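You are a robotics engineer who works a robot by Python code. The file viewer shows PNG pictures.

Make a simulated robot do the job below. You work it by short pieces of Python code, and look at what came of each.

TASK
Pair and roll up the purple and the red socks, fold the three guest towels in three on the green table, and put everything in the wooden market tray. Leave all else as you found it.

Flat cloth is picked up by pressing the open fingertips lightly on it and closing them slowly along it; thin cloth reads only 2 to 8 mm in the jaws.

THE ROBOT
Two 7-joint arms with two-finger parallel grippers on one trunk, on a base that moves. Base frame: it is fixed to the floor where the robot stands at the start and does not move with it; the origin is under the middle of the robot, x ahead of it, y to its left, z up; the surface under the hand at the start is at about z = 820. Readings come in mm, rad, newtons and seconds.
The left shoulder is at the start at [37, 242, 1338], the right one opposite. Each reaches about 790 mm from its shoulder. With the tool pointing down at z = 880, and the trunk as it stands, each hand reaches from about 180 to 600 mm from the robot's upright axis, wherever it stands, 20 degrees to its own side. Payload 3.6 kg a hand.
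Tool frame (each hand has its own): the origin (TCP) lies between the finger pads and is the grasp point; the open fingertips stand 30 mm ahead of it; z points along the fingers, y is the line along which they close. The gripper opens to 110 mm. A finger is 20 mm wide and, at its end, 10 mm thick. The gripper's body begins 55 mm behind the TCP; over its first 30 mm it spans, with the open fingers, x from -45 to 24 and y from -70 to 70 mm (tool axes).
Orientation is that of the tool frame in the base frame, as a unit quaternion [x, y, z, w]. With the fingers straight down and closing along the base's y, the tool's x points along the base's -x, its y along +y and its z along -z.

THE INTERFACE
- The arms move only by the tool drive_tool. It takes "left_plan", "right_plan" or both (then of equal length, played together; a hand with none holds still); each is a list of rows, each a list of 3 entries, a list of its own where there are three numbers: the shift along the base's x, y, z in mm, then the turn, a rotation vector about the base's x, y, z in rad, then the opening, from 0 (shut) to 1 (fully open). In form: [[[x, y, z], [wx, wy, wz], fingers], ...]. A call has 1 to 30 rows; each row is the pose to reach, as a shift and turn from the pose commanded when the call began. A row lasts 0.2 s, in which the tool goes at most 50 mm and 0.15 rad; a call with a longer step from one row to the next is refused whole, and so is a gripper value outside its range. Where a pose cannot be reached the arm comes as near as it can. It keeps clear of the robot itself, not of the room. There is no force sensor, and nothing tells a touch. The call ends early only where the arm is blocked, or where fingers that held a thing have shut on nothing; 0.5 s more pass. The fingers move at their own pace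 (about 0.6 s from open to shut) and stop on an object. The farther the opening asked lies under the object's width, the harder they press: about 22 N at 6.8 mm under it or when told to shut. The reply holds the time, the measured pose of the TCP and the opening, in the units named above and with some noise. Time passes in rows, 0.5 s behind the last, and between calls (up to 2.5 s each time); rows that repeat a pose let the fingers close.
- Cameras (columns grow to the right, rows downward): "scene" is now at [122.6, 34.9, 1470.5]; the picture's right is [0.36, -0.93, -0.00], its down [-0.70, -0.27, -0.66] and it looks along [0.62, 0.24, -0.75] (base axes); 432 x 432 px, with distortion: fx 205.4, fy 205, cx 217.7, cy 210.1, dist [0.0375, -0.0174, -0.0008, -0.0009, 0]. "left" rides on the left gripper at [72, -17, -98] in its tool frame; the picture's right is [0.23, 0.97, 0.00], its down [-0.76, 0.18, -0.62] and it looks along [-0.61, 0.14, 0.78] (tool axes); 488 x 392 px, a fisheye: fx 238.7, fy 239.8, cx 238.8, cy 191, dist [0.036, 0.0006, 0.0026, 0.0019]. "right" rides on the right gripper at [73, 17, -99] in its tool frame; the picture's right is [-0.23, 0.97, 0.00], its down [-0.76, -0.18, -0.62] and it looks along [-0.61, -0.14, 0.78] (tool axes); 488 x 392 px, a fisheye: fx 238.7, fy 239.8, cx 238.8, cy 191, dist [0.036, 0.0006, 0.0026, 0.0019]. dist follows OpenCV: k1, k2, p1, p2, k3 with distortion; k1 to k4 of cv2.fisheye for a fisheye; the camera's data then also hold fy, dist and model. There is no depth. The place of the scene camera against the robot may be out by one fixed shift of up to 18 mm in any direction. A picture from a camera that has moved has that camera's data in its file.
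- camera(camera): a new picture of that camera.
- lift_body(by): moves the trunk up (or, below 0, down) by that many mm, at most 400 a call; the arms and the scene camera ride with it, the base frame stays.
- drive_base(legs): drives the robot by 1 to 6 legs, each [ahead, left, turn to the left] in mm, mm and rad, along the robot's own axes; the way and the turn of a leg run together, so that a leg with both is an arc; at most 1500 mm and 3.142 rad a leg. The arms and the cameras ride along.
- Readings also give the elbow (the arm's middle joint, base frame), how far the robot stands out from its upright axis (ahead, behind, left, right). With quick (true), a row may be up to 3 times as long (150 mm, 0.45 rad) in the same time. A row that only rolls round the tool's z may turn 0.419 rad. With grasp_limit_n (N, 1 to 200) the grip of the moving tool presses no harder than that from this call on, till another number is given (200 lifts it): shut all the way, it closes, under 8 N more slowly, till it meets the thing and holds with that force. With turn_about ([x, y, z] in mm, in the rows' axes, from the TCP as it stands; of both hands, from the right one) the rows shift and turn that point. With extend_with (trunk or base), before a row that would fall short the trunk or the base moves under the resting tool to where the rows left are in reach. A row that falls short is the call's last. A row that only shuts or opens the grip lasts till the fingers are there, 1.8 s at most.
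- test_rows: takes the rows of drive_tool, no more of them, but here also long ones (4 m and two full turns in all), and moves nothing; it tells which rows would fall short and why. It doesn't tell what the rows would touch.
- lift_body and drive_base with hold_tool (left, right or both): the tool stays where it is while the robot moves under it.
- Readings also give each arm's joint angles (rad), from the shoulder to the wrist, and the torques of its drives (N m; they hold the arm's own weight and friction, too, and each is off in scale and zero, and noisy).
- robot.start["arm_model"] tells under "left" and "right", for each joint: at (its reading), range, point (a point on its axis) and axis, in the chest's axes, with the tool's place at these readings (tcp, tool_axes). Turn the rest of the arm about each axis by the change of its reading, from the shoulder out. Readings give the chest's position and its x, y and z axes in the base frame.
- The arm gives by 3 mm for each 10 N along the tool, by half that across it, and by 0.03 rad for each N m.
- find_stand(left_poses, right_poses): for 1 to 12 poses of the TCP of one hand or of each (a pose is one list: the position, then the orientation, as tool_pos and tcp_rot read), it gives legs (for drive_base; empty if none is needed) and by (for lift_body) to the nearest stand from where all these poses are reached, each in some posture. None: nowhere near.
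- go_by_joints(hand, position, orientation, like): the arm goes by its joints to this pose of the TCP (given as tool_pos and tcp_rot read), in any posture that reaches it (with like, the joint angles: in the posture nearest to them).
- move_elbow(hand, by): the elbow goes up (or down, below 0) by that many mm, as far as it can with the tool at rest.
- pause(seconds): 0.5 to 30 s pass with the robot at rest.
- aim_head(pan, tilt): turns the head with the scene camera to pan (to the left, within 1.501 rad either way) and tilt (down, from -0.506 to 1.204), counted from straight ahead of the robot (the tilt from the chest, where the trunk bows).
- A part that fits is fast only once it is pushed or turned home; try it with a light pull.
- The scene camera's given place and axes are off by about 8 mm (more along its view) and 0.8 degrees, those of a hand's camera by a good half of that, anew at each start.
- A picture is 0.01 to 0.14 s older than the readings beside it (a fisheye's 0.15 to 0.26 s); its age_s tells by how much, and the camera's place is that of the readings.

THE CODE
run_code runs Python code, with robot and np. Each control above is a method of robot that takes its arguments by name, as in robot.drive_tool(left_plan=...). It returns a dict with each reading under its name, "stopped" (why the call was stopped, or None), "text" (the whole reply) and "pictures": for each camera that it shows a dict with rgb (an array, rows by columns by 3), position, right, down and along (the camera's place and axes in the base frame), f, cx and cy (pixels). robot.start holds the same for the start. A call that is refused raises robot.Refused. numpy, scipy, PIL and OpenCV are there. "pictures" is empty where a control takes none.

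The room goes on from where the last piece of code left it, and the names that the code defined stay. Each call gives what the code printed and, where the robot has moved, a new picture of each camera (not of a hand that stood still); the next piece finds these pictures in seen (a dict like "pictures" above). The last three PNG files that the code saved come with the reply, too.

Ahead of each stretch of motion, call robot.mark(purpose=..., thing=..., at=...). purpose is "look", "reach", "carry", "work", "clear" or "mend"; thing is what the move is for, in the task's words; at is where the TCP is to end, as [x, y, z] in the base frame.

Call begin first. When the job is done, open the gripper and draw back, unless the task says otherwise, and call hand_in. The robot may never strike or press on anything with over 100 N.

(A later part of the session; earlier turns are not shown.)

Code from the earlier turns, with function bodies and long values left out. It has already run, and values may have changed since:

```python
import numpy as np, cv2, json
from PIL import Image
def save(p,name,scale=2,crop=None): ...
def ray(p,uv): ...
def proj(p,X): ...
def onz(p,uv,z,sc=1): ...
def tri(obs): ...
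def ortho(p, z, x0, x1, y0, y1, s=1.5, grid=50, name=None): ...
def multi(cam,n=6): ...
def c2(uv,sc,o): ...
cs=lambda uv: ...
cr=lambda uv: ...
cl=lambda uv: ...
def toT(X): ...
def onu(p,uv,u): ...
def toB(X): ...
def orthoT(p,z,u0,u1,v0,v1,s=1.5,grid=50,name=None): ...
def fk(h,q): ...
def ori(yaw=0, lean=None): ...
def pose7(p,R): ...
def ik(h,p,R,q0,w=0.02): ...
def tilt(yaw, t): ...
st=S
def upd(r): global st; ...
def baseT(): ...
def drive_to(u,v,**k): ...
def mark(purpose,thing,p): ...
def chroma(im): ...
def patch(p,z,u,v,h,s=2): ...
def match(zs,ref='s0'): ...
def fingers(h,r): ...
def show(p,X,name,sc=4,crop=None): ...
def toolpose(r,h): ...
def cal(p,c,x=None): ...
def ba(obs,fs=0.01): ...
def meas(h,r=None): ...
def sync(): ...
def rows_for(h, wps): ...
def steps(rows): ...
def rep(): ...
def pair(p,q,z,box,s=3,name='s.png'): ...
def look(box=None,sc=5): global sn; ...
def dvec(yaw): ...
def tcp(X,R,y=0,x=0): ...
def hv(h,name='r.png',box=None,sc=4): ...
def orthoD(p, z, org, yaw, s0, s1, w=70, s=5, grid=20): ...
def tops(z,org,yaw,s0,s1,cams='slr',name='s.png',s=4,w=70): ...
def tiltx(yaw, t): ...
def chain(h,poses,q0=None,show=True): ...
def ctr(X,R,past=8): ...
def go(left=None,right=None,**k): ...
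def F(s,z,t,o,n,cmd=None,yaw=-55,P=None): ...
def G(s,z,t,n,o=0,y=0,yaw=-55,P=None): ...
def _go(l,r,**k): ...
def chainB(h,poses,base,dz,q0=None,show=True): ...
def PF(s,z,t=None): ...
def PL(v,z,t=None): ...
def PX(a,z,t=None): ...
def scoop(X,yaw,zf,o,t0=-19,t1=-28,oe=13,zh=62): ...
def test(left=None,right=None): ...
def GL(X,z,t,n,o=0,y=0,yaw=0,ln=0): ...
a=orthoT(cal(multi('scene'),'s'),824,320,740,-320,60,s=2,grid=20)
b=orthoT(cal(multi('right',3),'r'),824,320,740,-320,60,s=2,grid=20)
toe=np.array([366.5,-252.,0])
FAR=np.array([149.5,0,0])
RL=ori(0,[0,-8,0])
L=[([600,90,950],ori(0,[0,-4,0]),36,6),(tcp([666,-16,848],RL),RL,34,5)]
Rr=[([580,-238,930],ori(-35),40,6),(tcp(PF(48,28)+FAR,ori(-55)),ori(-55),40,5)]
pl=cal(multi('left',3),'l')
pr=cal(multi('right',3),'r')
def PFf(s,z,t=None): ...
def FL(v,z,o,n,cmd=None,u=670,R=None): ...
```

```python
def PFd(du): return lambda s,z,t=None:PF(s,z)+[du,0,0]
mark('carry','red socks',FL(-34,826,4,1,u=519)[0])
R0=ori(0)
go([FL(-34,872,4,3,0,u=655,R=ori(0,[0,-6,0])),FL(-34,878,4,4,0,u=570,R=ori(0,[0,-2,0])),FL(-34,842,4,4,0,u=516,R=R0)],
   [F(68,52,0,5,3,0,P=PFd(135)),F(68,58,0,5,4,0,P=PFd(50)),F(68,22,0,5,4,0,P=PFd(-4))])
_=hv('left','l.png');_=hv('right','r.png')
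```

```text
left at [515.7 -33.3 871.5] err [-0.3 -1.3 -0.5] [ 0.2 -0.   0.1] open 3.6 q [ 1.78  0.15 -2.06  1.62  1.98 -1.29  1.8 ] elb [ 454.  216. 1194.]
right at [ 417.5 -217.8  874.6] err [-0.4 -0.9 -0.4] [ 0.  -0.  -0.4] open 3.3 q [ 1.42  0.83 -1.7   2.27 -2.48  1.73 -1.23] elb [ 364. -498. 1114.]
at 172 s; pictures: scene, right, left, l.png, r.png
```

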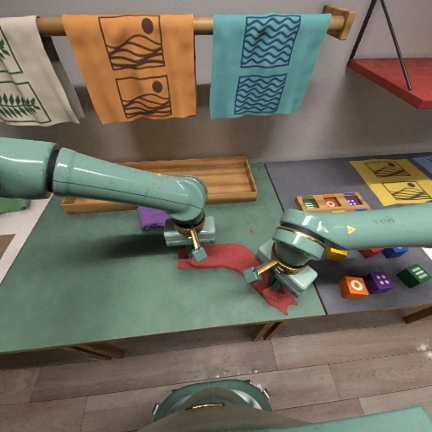

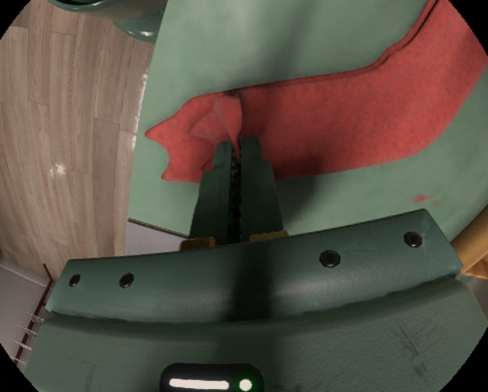

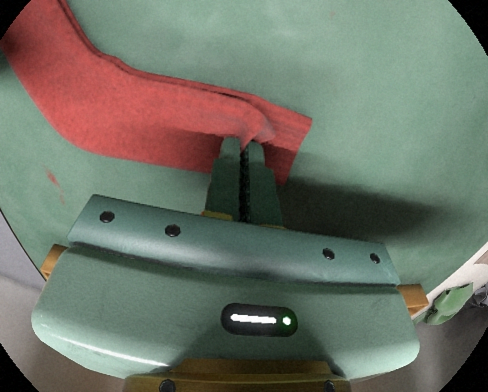

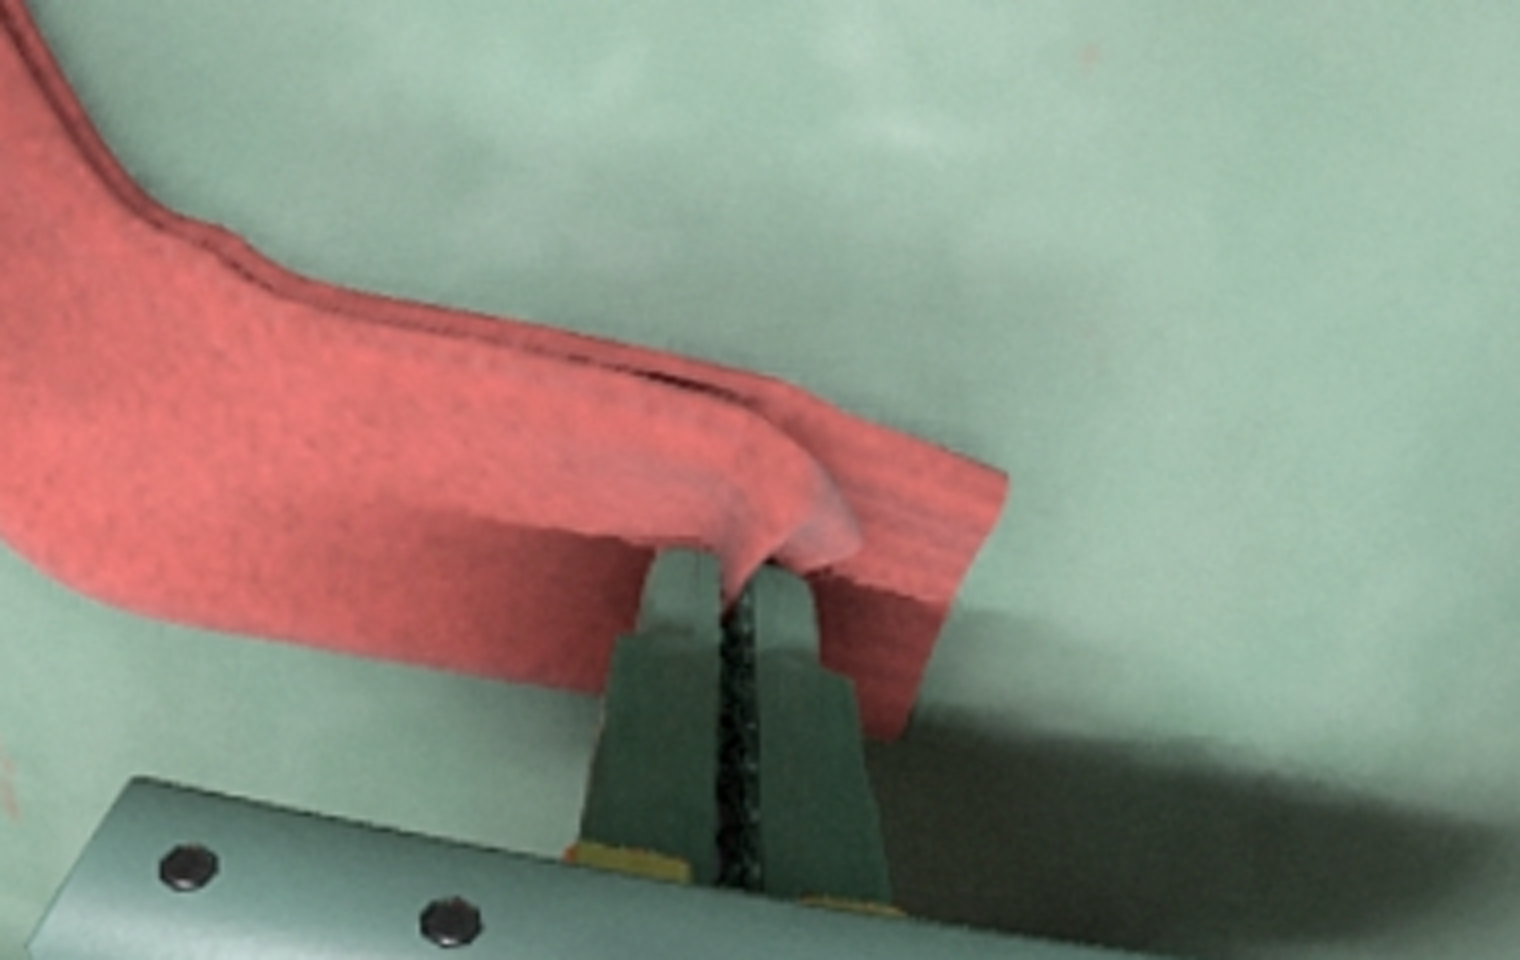

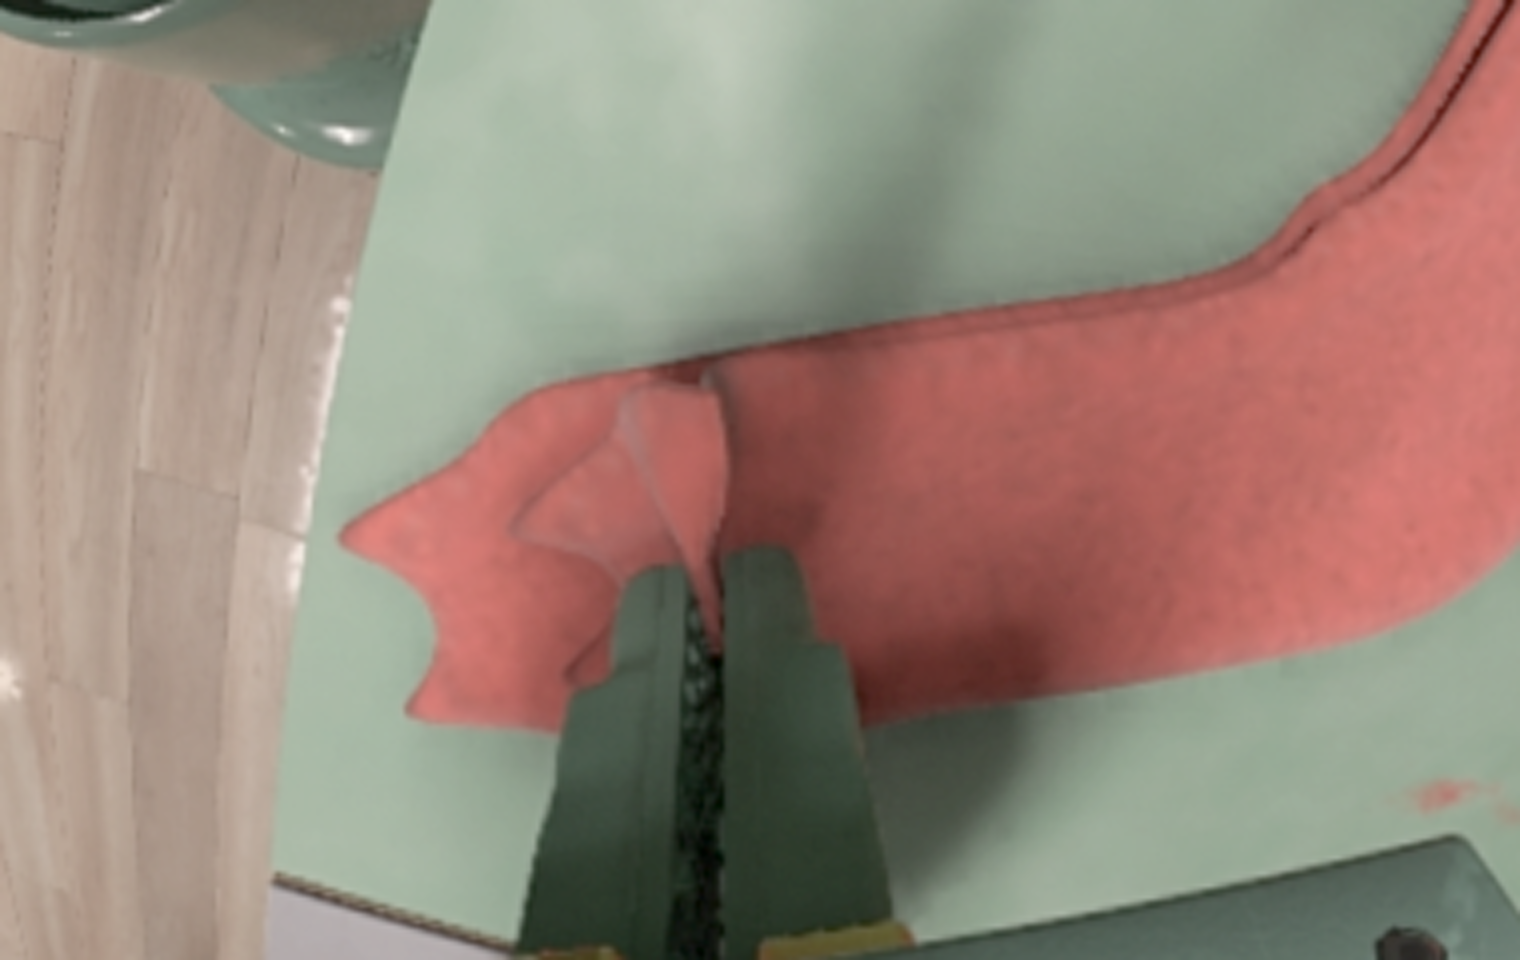

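```python
go([FL(-34,825,4,3,0,u=517,R=R0),FL(-34,825,38,5,u=517,R=R0),FL(-34,850,38,2,u=517,R=R0)],
   [F(68,5,0,5,3,0,P=PFd(-2)),F(68,5,0,43,5,P=PFd(-2)),F(66,26,0,43,2,P=PFd(-2))])
mark('work','red socks',F(43,5,-5,36,1)[0])
Lw=[([500,90,940],R0,45,5),([450,290,1000],R0,45,7)];Rw=[F(44,24,-5,36,4)]
test(Lw,Rw+[F(43,4,-6,36,1),F(43,4,-14,6,1)])
go(Lw,Rw)
p=hv('right','l.png');Image.fromarray(orthoD(p,828,toe,-55,-30,220,s=6)).save('r.png');look((160,210,320,330),6)
```

```text
left at [517.4 -16.3 880.4] err [ 0.4 -1.3  0.4] [ 0.2  0.1 -0. ] open 38.4 q [ 1.81  0.2  -2.06  1.67  1.98 -1.3   1.79] elb [ 452.  233. 1201.]
right at [ 403.  -230.   878.9] err [ 0.4 -1.  -0.1] [ 0.1  0.1 -0.4] open 42.9 q [ 1.42  0.89 -1.71  2.33 -2.5   1.73 -1.22] elb [ 353. -511. 1118.]
every row is in reach
left at [ 450.   288.9 1000.2] err [-0.  -1.1  0.2] [-0.  -0.1 -0.2] open 45.4 q [ 2.27  1.29 -2.18  2.21  2.17 -1.71  1.39] elb [ 243.  488. 1230.]
right at [ 387.3 -241.8  875.3] err [-0.1 -0.8 -0. ] [-0.   0.1  0.2] open 35.9 q [ 1.38  0.99 -1.73  2.44 -2.6   1.66 -1.18] elb [ 326. -532. 1117.]
at 177 s; pictures: scene, right, left, l.png, r.png, s.png
```

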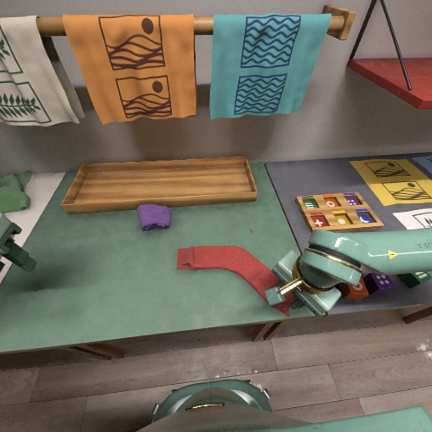

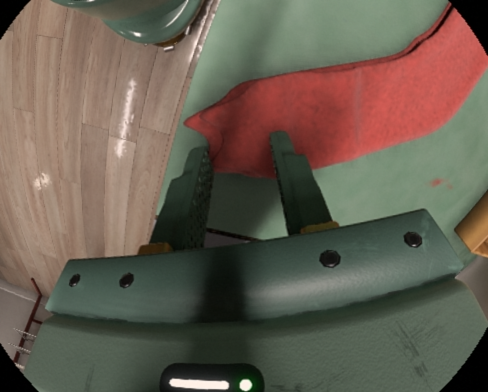

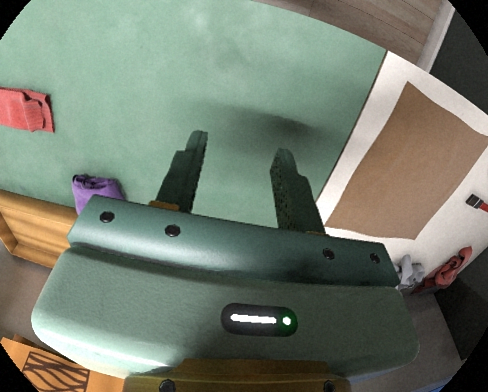

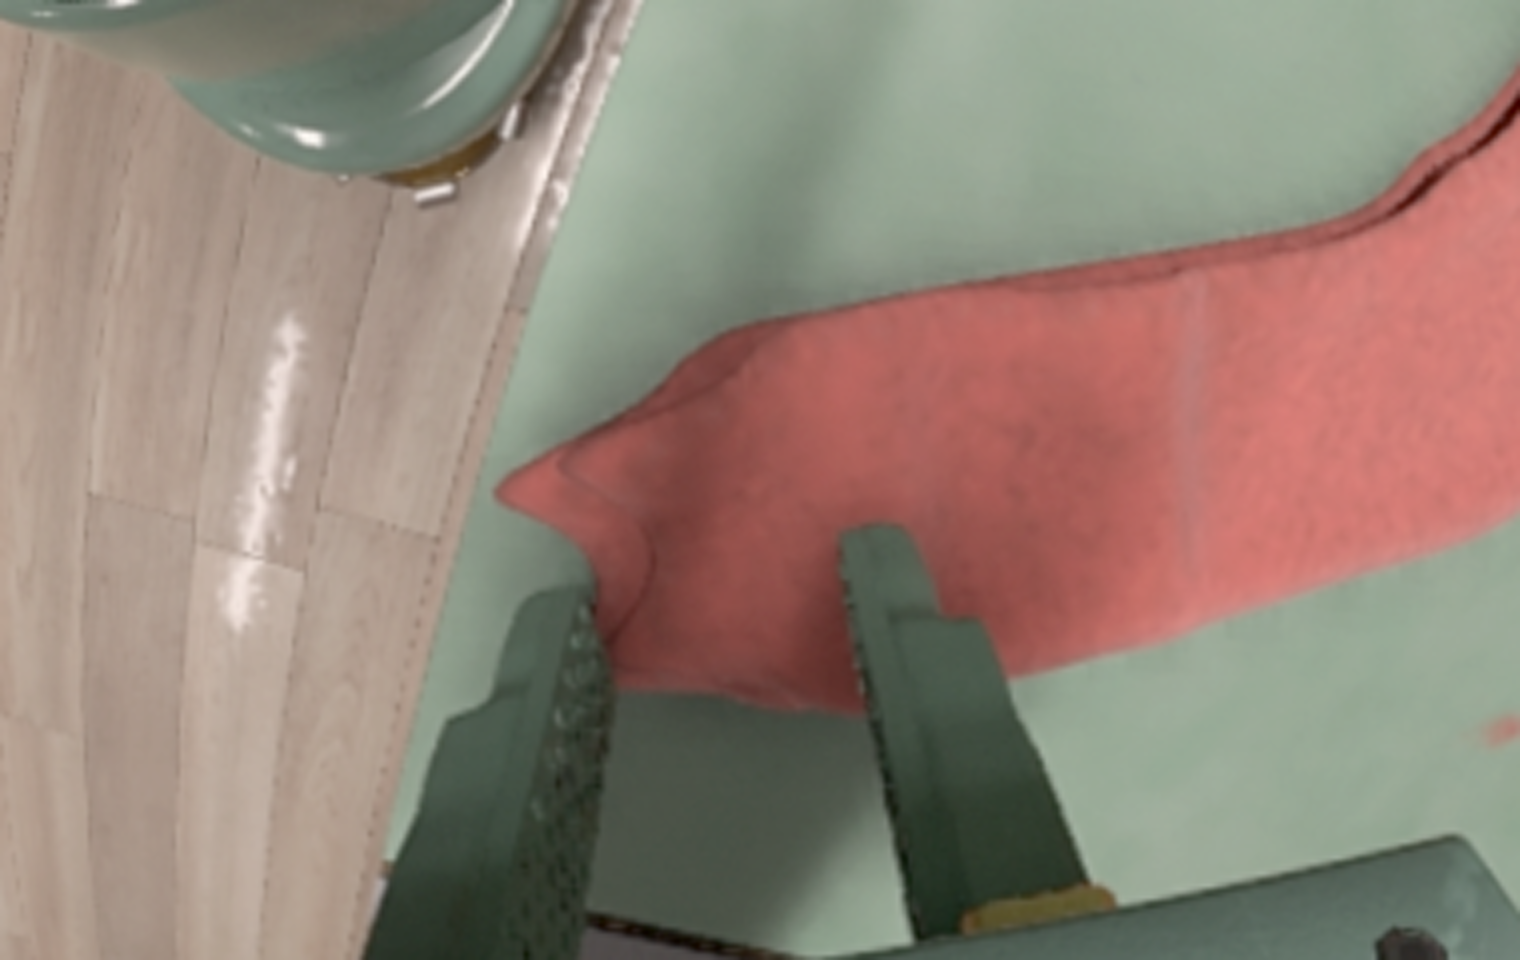

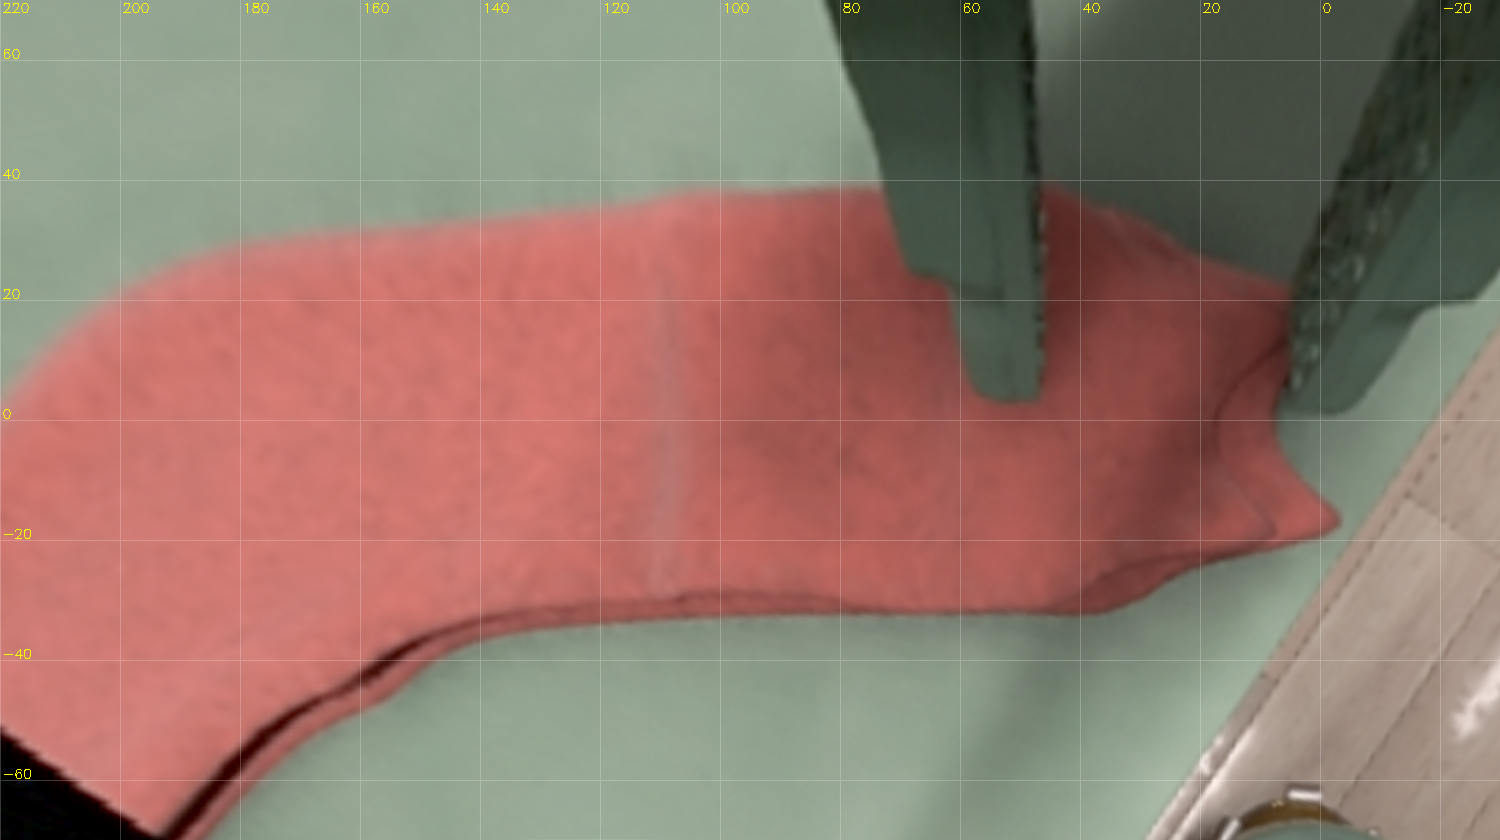

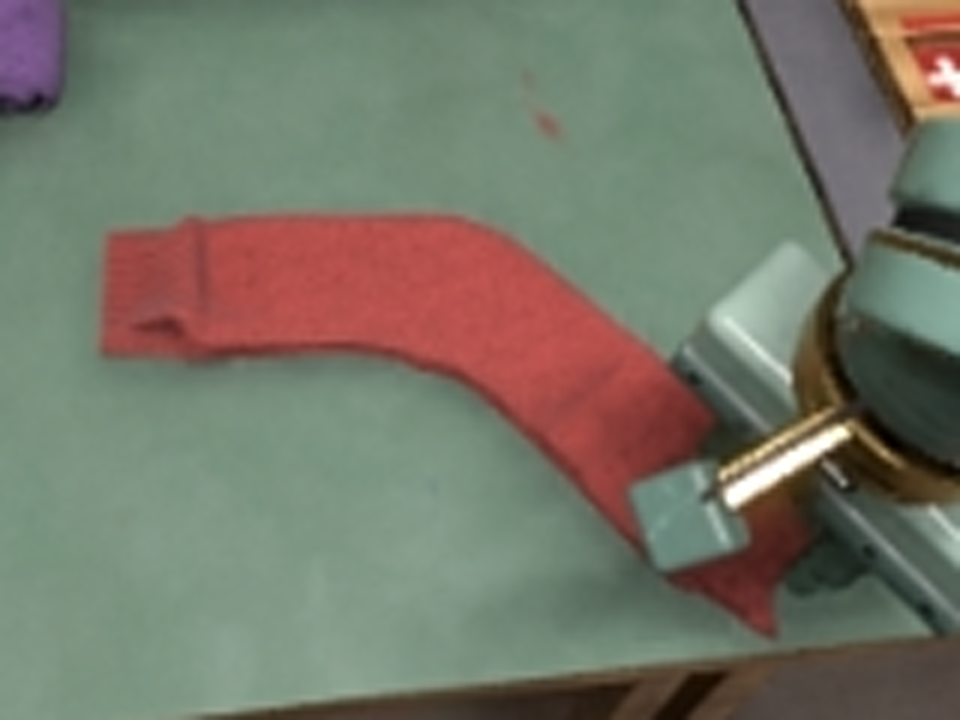

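```python
TT=1
go(right=[F(42,3.5,-5,37,4),F(42,3.5,-8,20,3),F(42,3.5,-13,7,3),F(42,4,-13,5,1,0)]);_=hv('right','l.png')
if st['right_opening']>2.5:
    go(right=[G(43,22,3,3),G(64,37,30,4),G(92,22,48,4)]);_=hv('right','r.png')
```

```text
left at [ 450.1  288.6 1000.1] err [ 0.1 -1.4  0.1] [ 0.1 -0.  -0.2] open 45.4 q [ 2.27  1.28 -2.18  2.21  2.17 -1.71  1.4 ] elb [ 244.  488. 1231.]
right at [ 393.6 -235.2  856. ] err [-0.3 -1.2  0.3] [-0.1  0.2  0.2] open 3.0 q [ 1.28  1.02 -1.74  2.44 -2.76  1.51 -1.1 ] elb [ 312. -538. 1103.]
left at [ 450.2  288.6 1000.1] err [ 0.2 -1.4  0.1] [ 0.1 -0.  -0.2] open 45.4 q [ 2.27  1.28 -2.18  2.21  2.17 -1.71  1.4 ] elb [ 244.  488. 1231.]
right at [ 460.7 -187.8  865.2] err [ 0.  -0.5  0.1] [ 0.2 -0.2 -0.2] open 2.9 q [ 1.57  0.22 -2.01  1.34 -2.02  2.28 -1.9 ] elb [ 448. -329. 1130.]
at 182 s; pictures: scene, right, l.png, r.png
```

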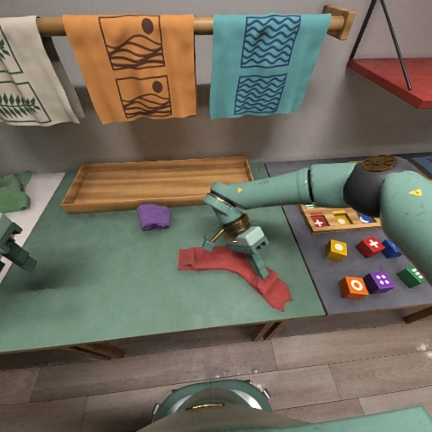

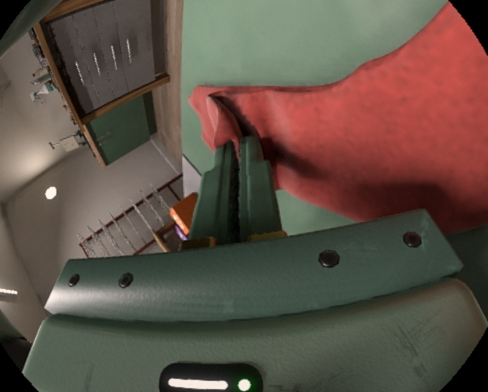

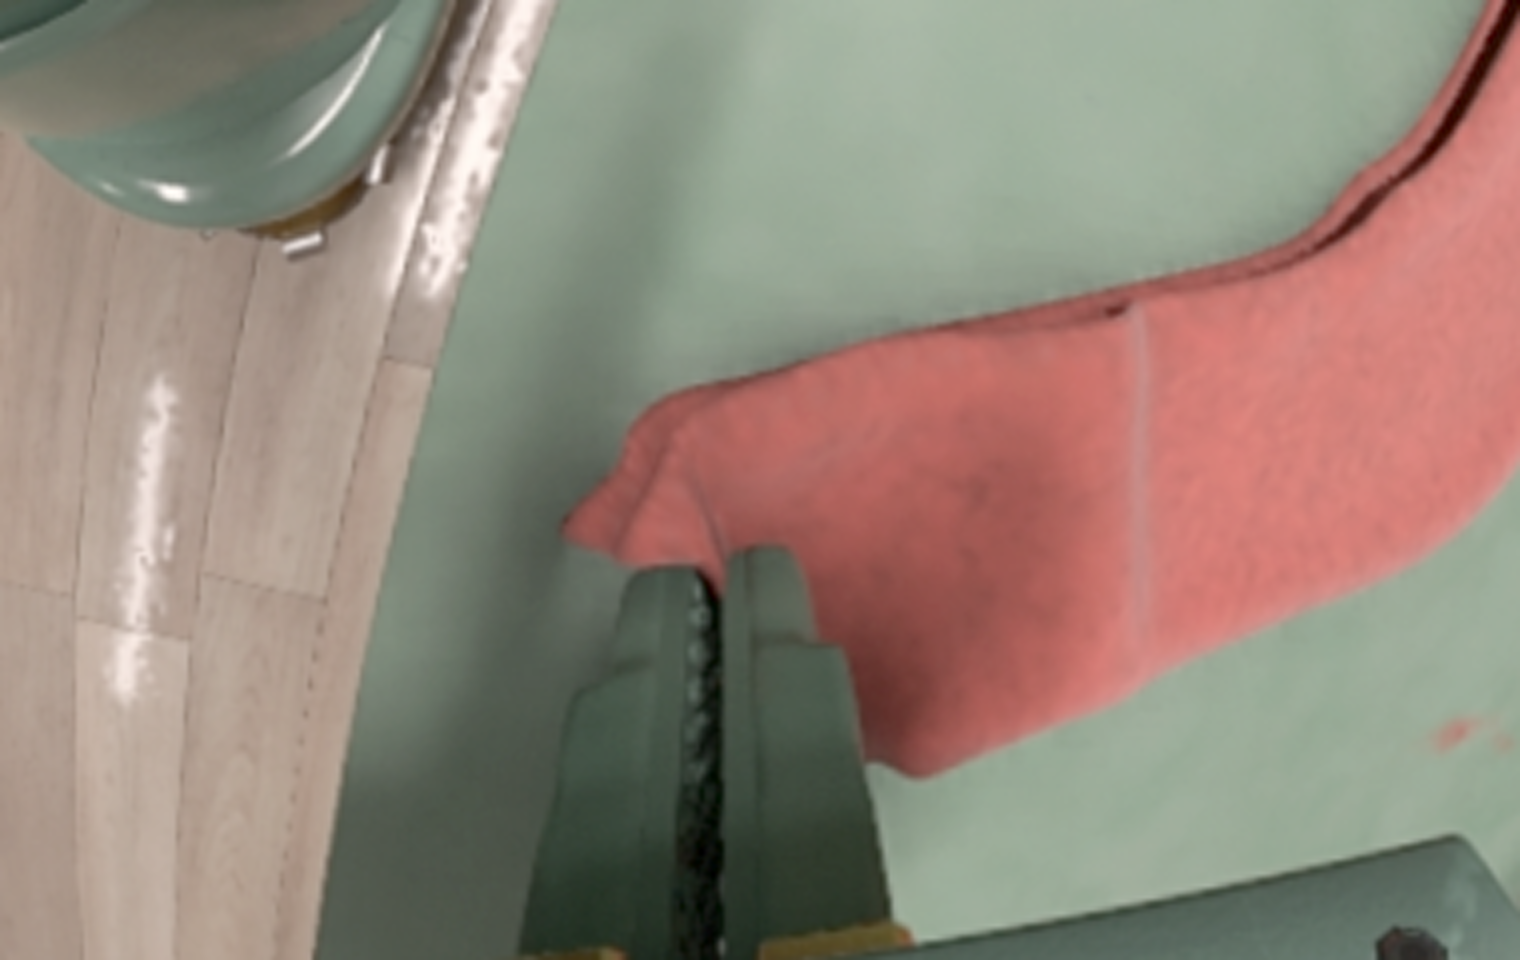

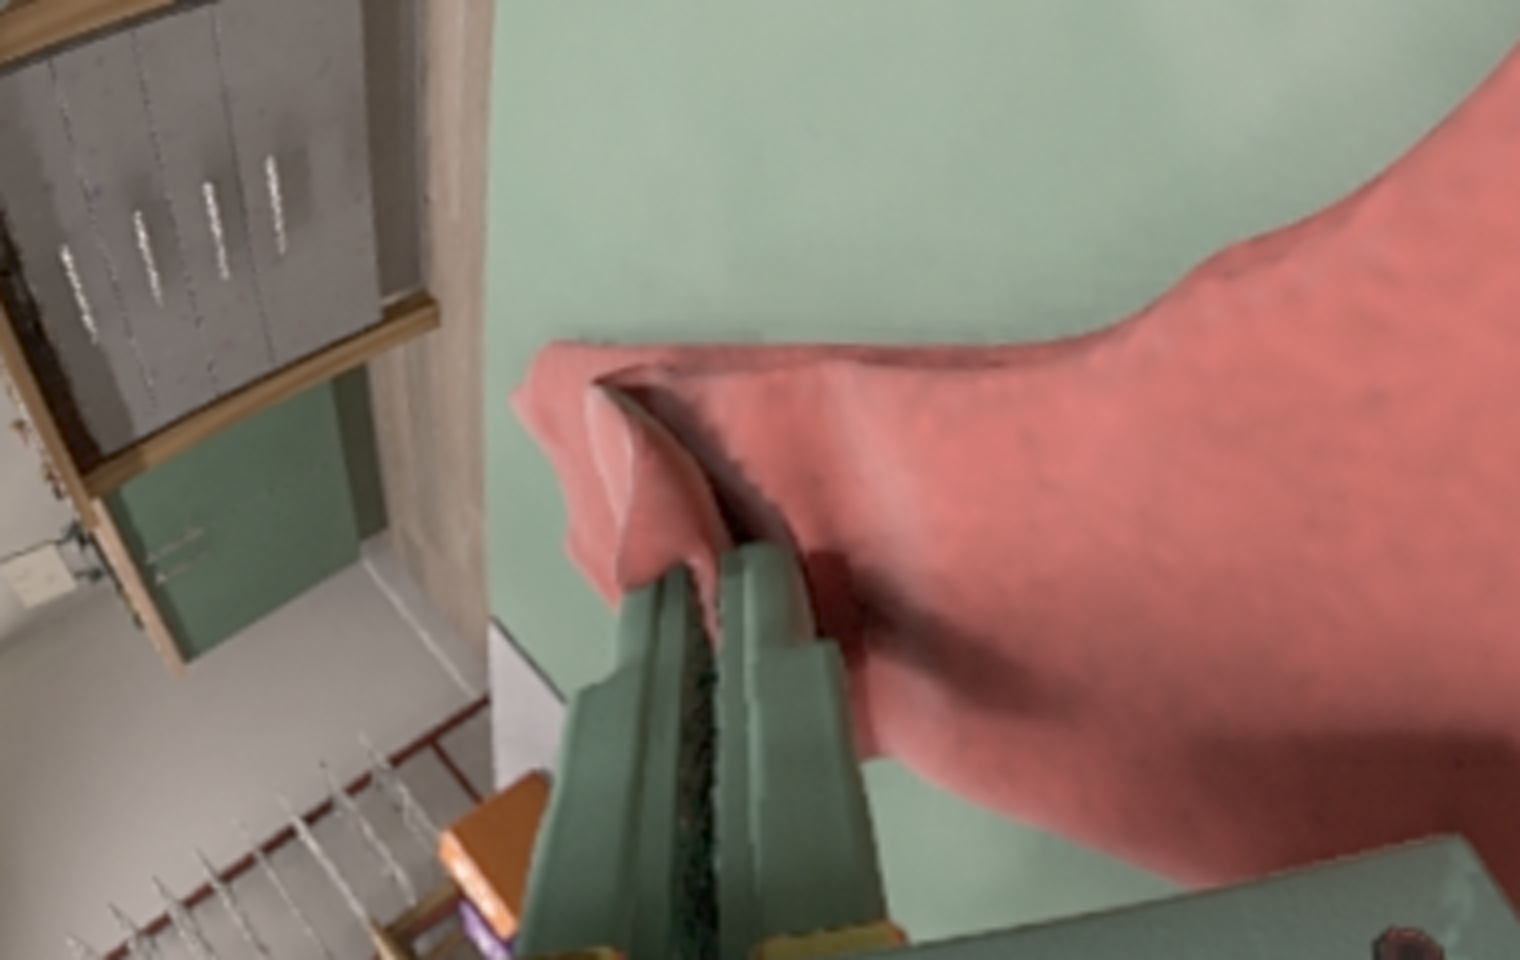

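```python
mark('mend','red socks',F(42,2,-3,36,1)[0])
go(right=[G(89,21,48,2,18,8),G(114,31,46,3,22,10),G(112,48,34,2,26,12),F(76,46,10,34,4),F(44,26,-3,36,4)])
p=hv('right','l.png');Image.fromarray(np.hstack([orthoD(p,826,toe,-55,-20,150,s=4.5),orthoD(p,838,toe,-55,-20,150,s=4.5)])).save('r.png')
```

```text
left at [ 450.2  288.6 1000.1] err [ 0.2 -1.4  0.1] [ 0.1 -0.  -0.2] open 45.4 q [ 2.27  1.28 -2.18  2.21  2.16 -1.71  1.39] elb [ 244.  488. 1231.]
right at [ 386.9 -239.9  878.3] err [-0.2 -1.1  0.3] [0.1 0.1 0.1] open 34.8 q [ 1.4   0.96 -1.74  2.42 -2.56  1.68 -1.18] elb [ 334. -528. 1120.]
at 185 s; pictures: scene, right, l.png, r.png
```

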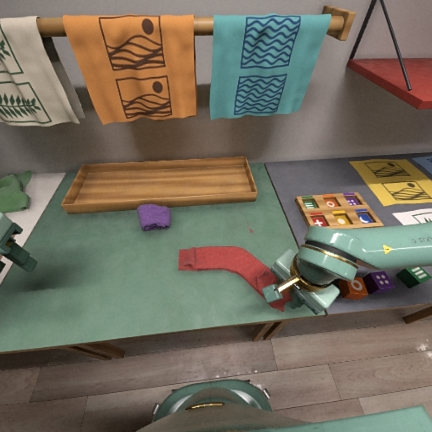

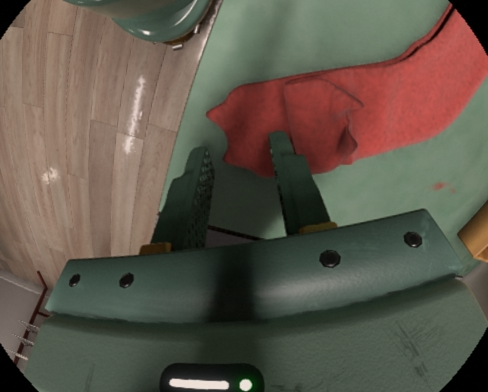

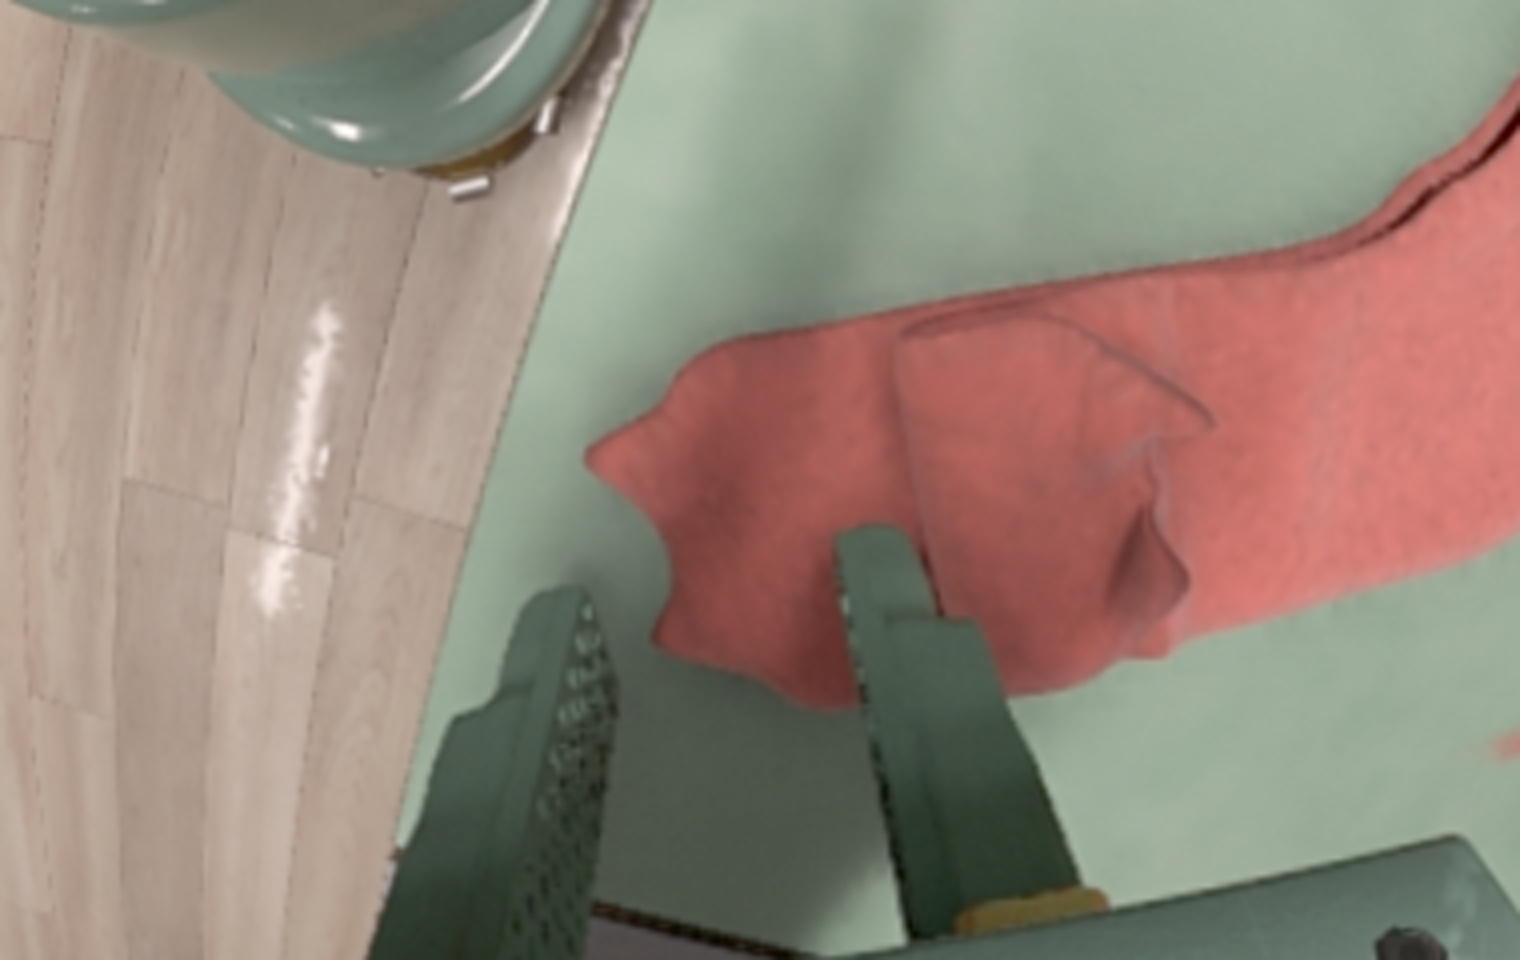

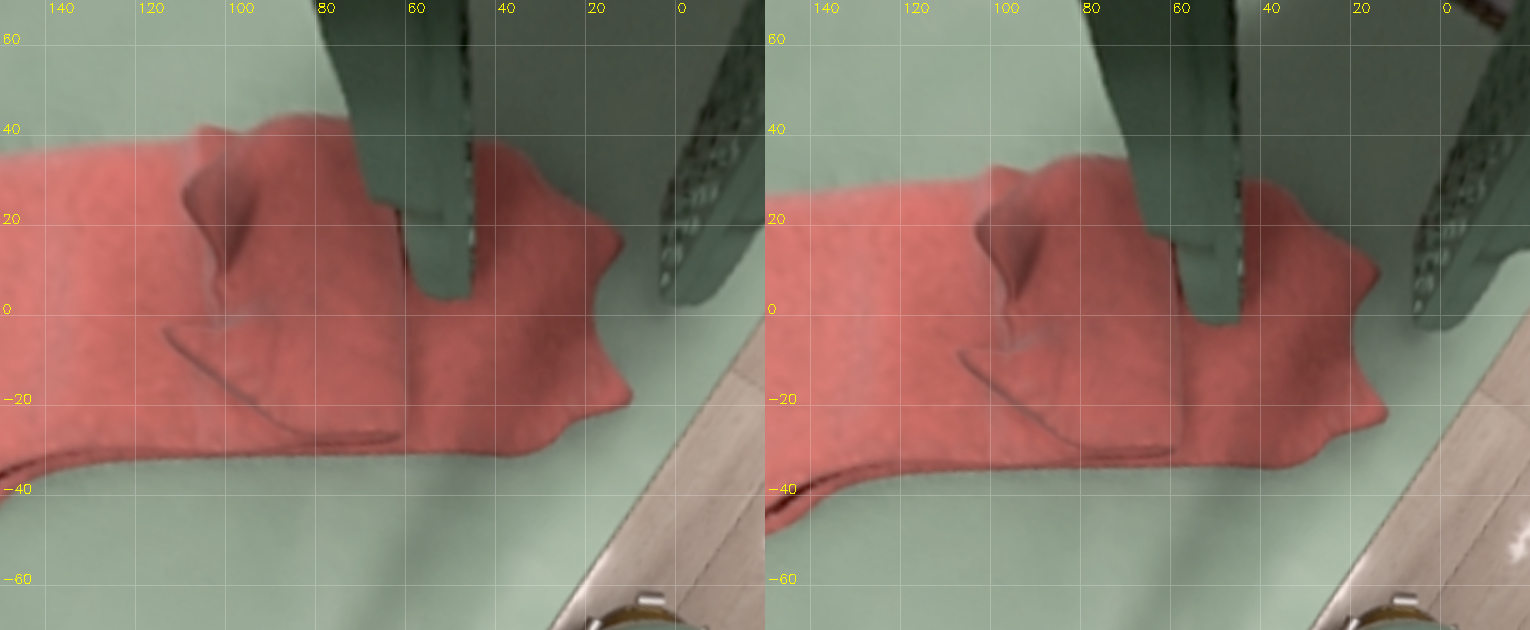

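```python
TT=0
mark('work','red socks',G(96,27,48,1)[0])
go(right=[F(45,1.5,-3,33,4),F(45,1.5,-3.5,18,3),F(45,1.5,-5,6,2),F(45,2,-5,4,1,0)]);_=hv('right','l.png')
if st['right_opening']>2.5:
    go(right=[G(46,24,4,3),G(68,41,30,4),G(97,27,48,4)]);_=hv('right','r.png')
```

```text
left at [ 450.1  288.6 1000.1] err [ 0.1 -1.4  0.1] [ 0.1 -0.  -0.2] open 45.4 q [ 2.26  1.28 -2.18  2.21  2.16 -1.71  1.39] elb [ 244.  488. 1231.]
right at [ 399.4 -229.8  855.1] err [-0.2 -0.9  0.4] [ 0.1  0.3 -0. ] open 3.8 q [ 1.35  0.92 -1.75  2.35 -2.61  1.61 -1.16] elb [ 339. -519. 1106.]
left at [ 450.1  288.4 1000.2] err [ 0.1 -1.6  0.2] [ 0.1 -0.  -0.2] open 45.4 q [ 2.27  1.28 -2.18  2.21  2.16 -1.71  1.39] elb [ 244.  488. 1231.]
right at [ 464.1 -184.8  870.5] err [-0.2 -1.2  0.4] [ 0.4  0.  -0.1] open 3.6 q [ 1.59  0.2  -2.02  1.32 -2.    2.28 -1.92] elb [ 449. -324. 1135.]
at 190 s; pictures: scene, right, l.png, r.png
```

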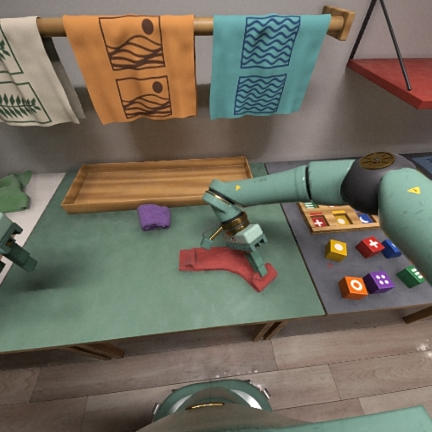

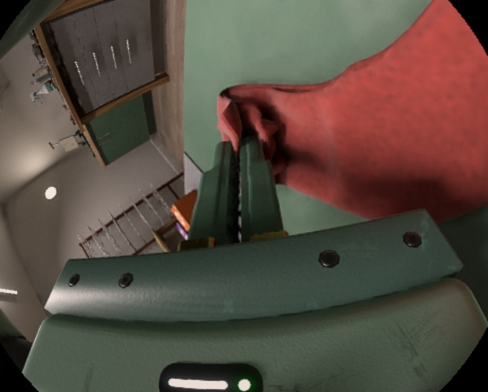

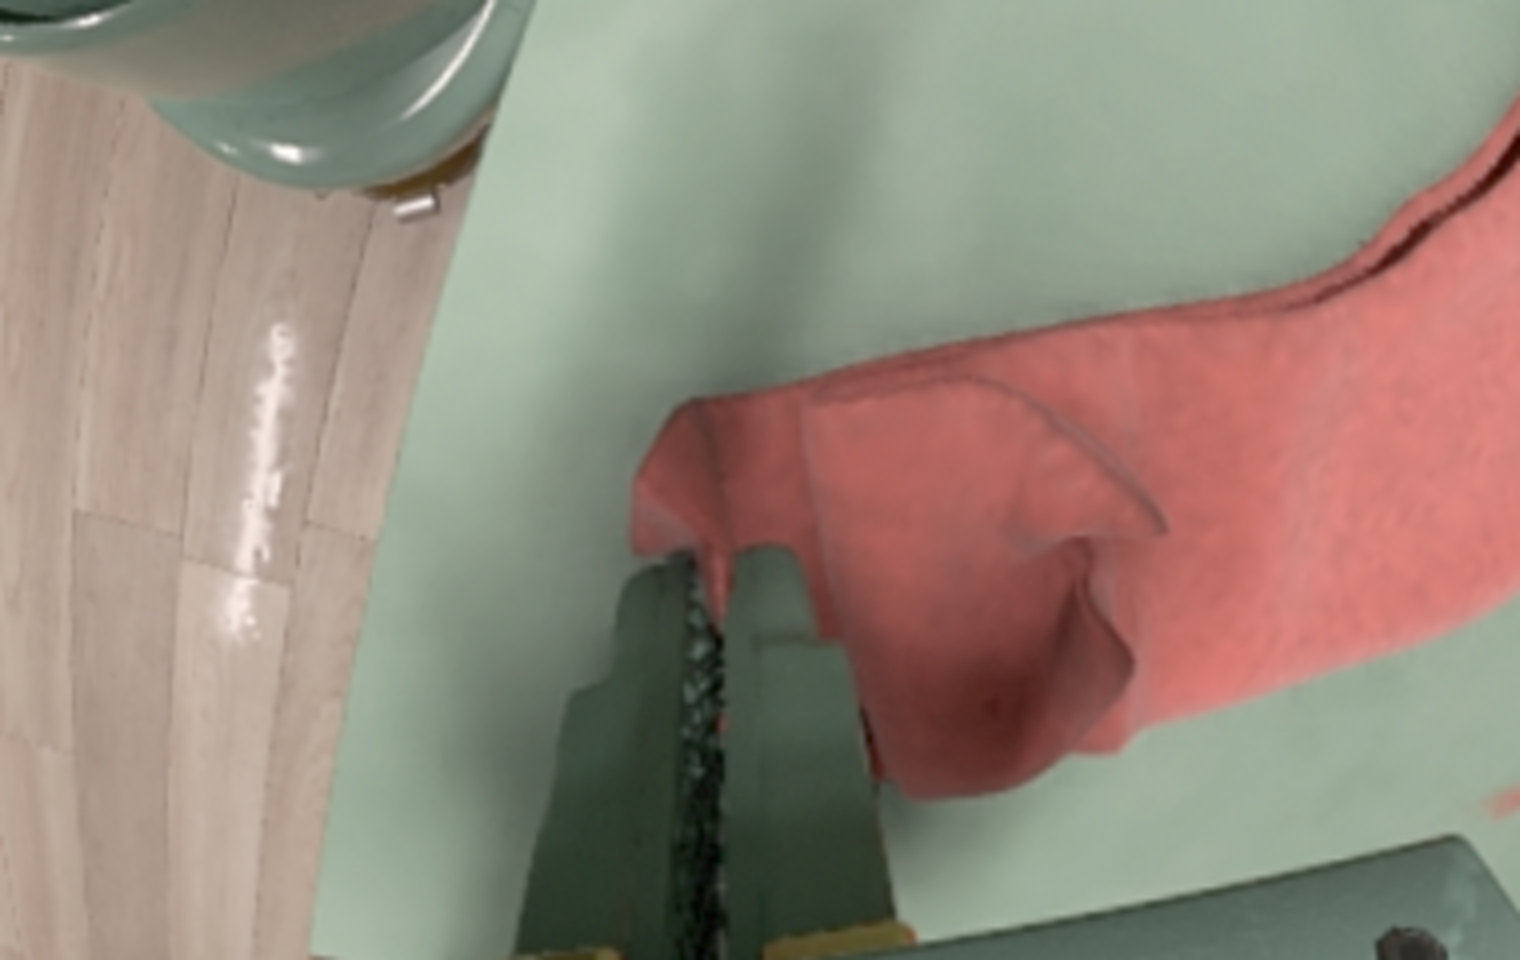

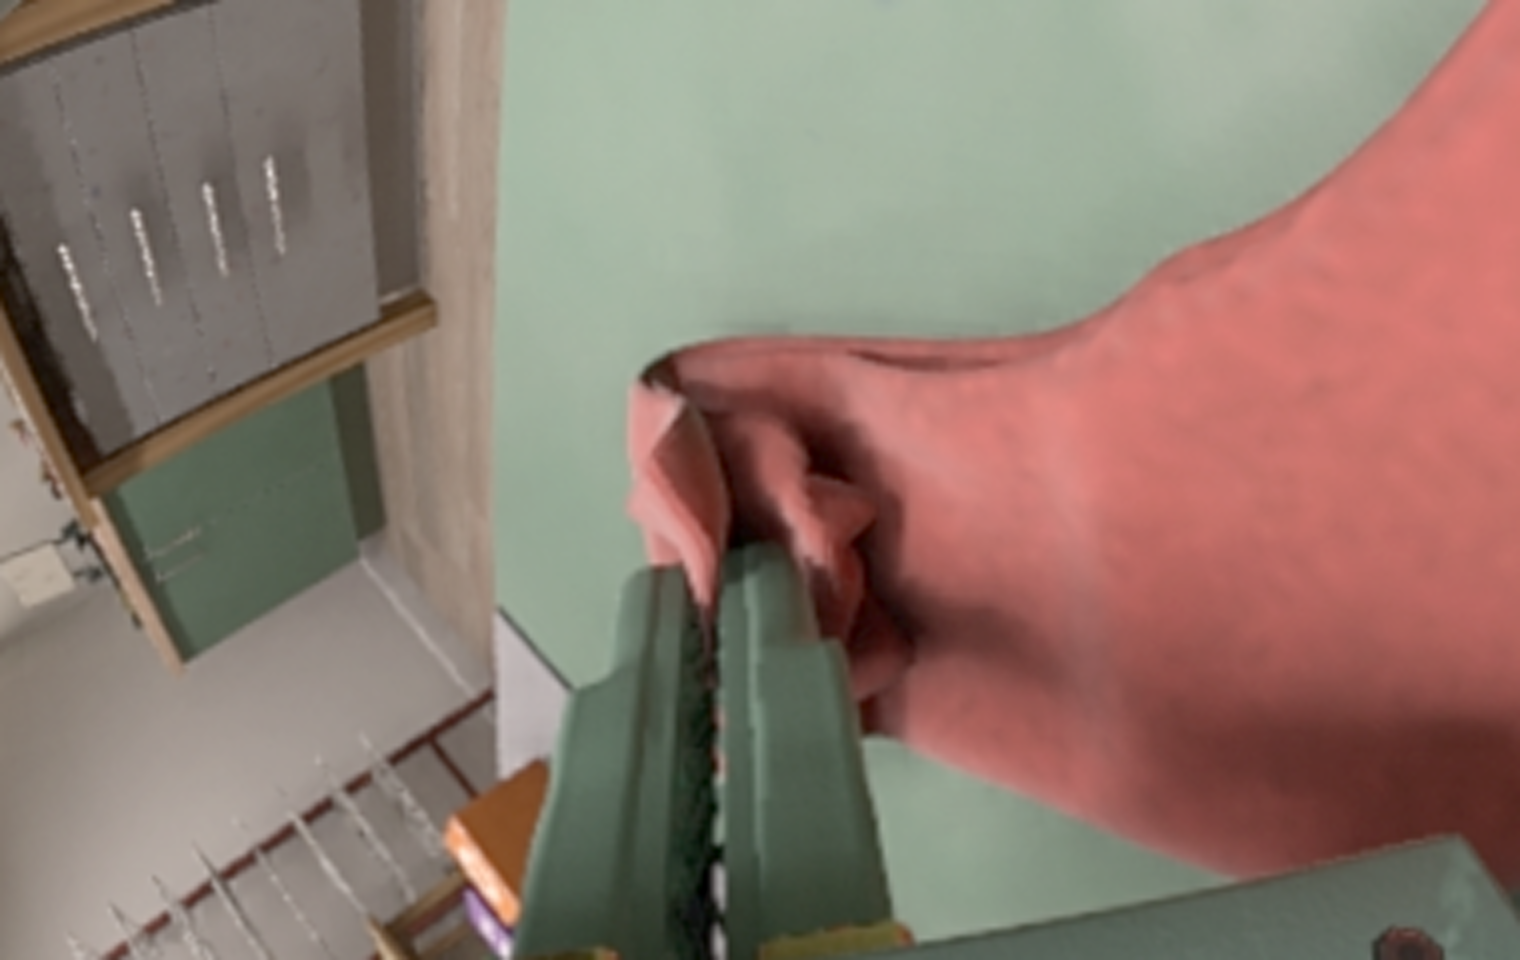

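```python
go(right=[G(99,27,48,2,18,8),G(125,36,46,3,22,10),G(124,52,34,2,26,12),F(100,54,10,36,4)])
p=hv('right','l.png');tops(842,toe,-55,20,200,'sr',name='r.png',s=5)
```

```text
left at [ 450.2  288.6 1000.1] err [ 0.2 -1.4  0.1] [ 0.1 -0.  -0.2] open 45.4 q [ 2.27  1.28 -2.18  2.21  2.17 -1.71  1.4 ] elb [ 244.  488. 1230.]
right at [ 438.2 -202.9  910.1] err [-0.  -1.1  0.4] [ 0.3 -0.3 -0.1] open 36.4 q [ 1.56  0.69 -1.7   2.11 -2.27  1.88 -1.35] elb [ 398. -464. 1142.]
at 193 s; pictures: scene, right, l.png, r.png
```

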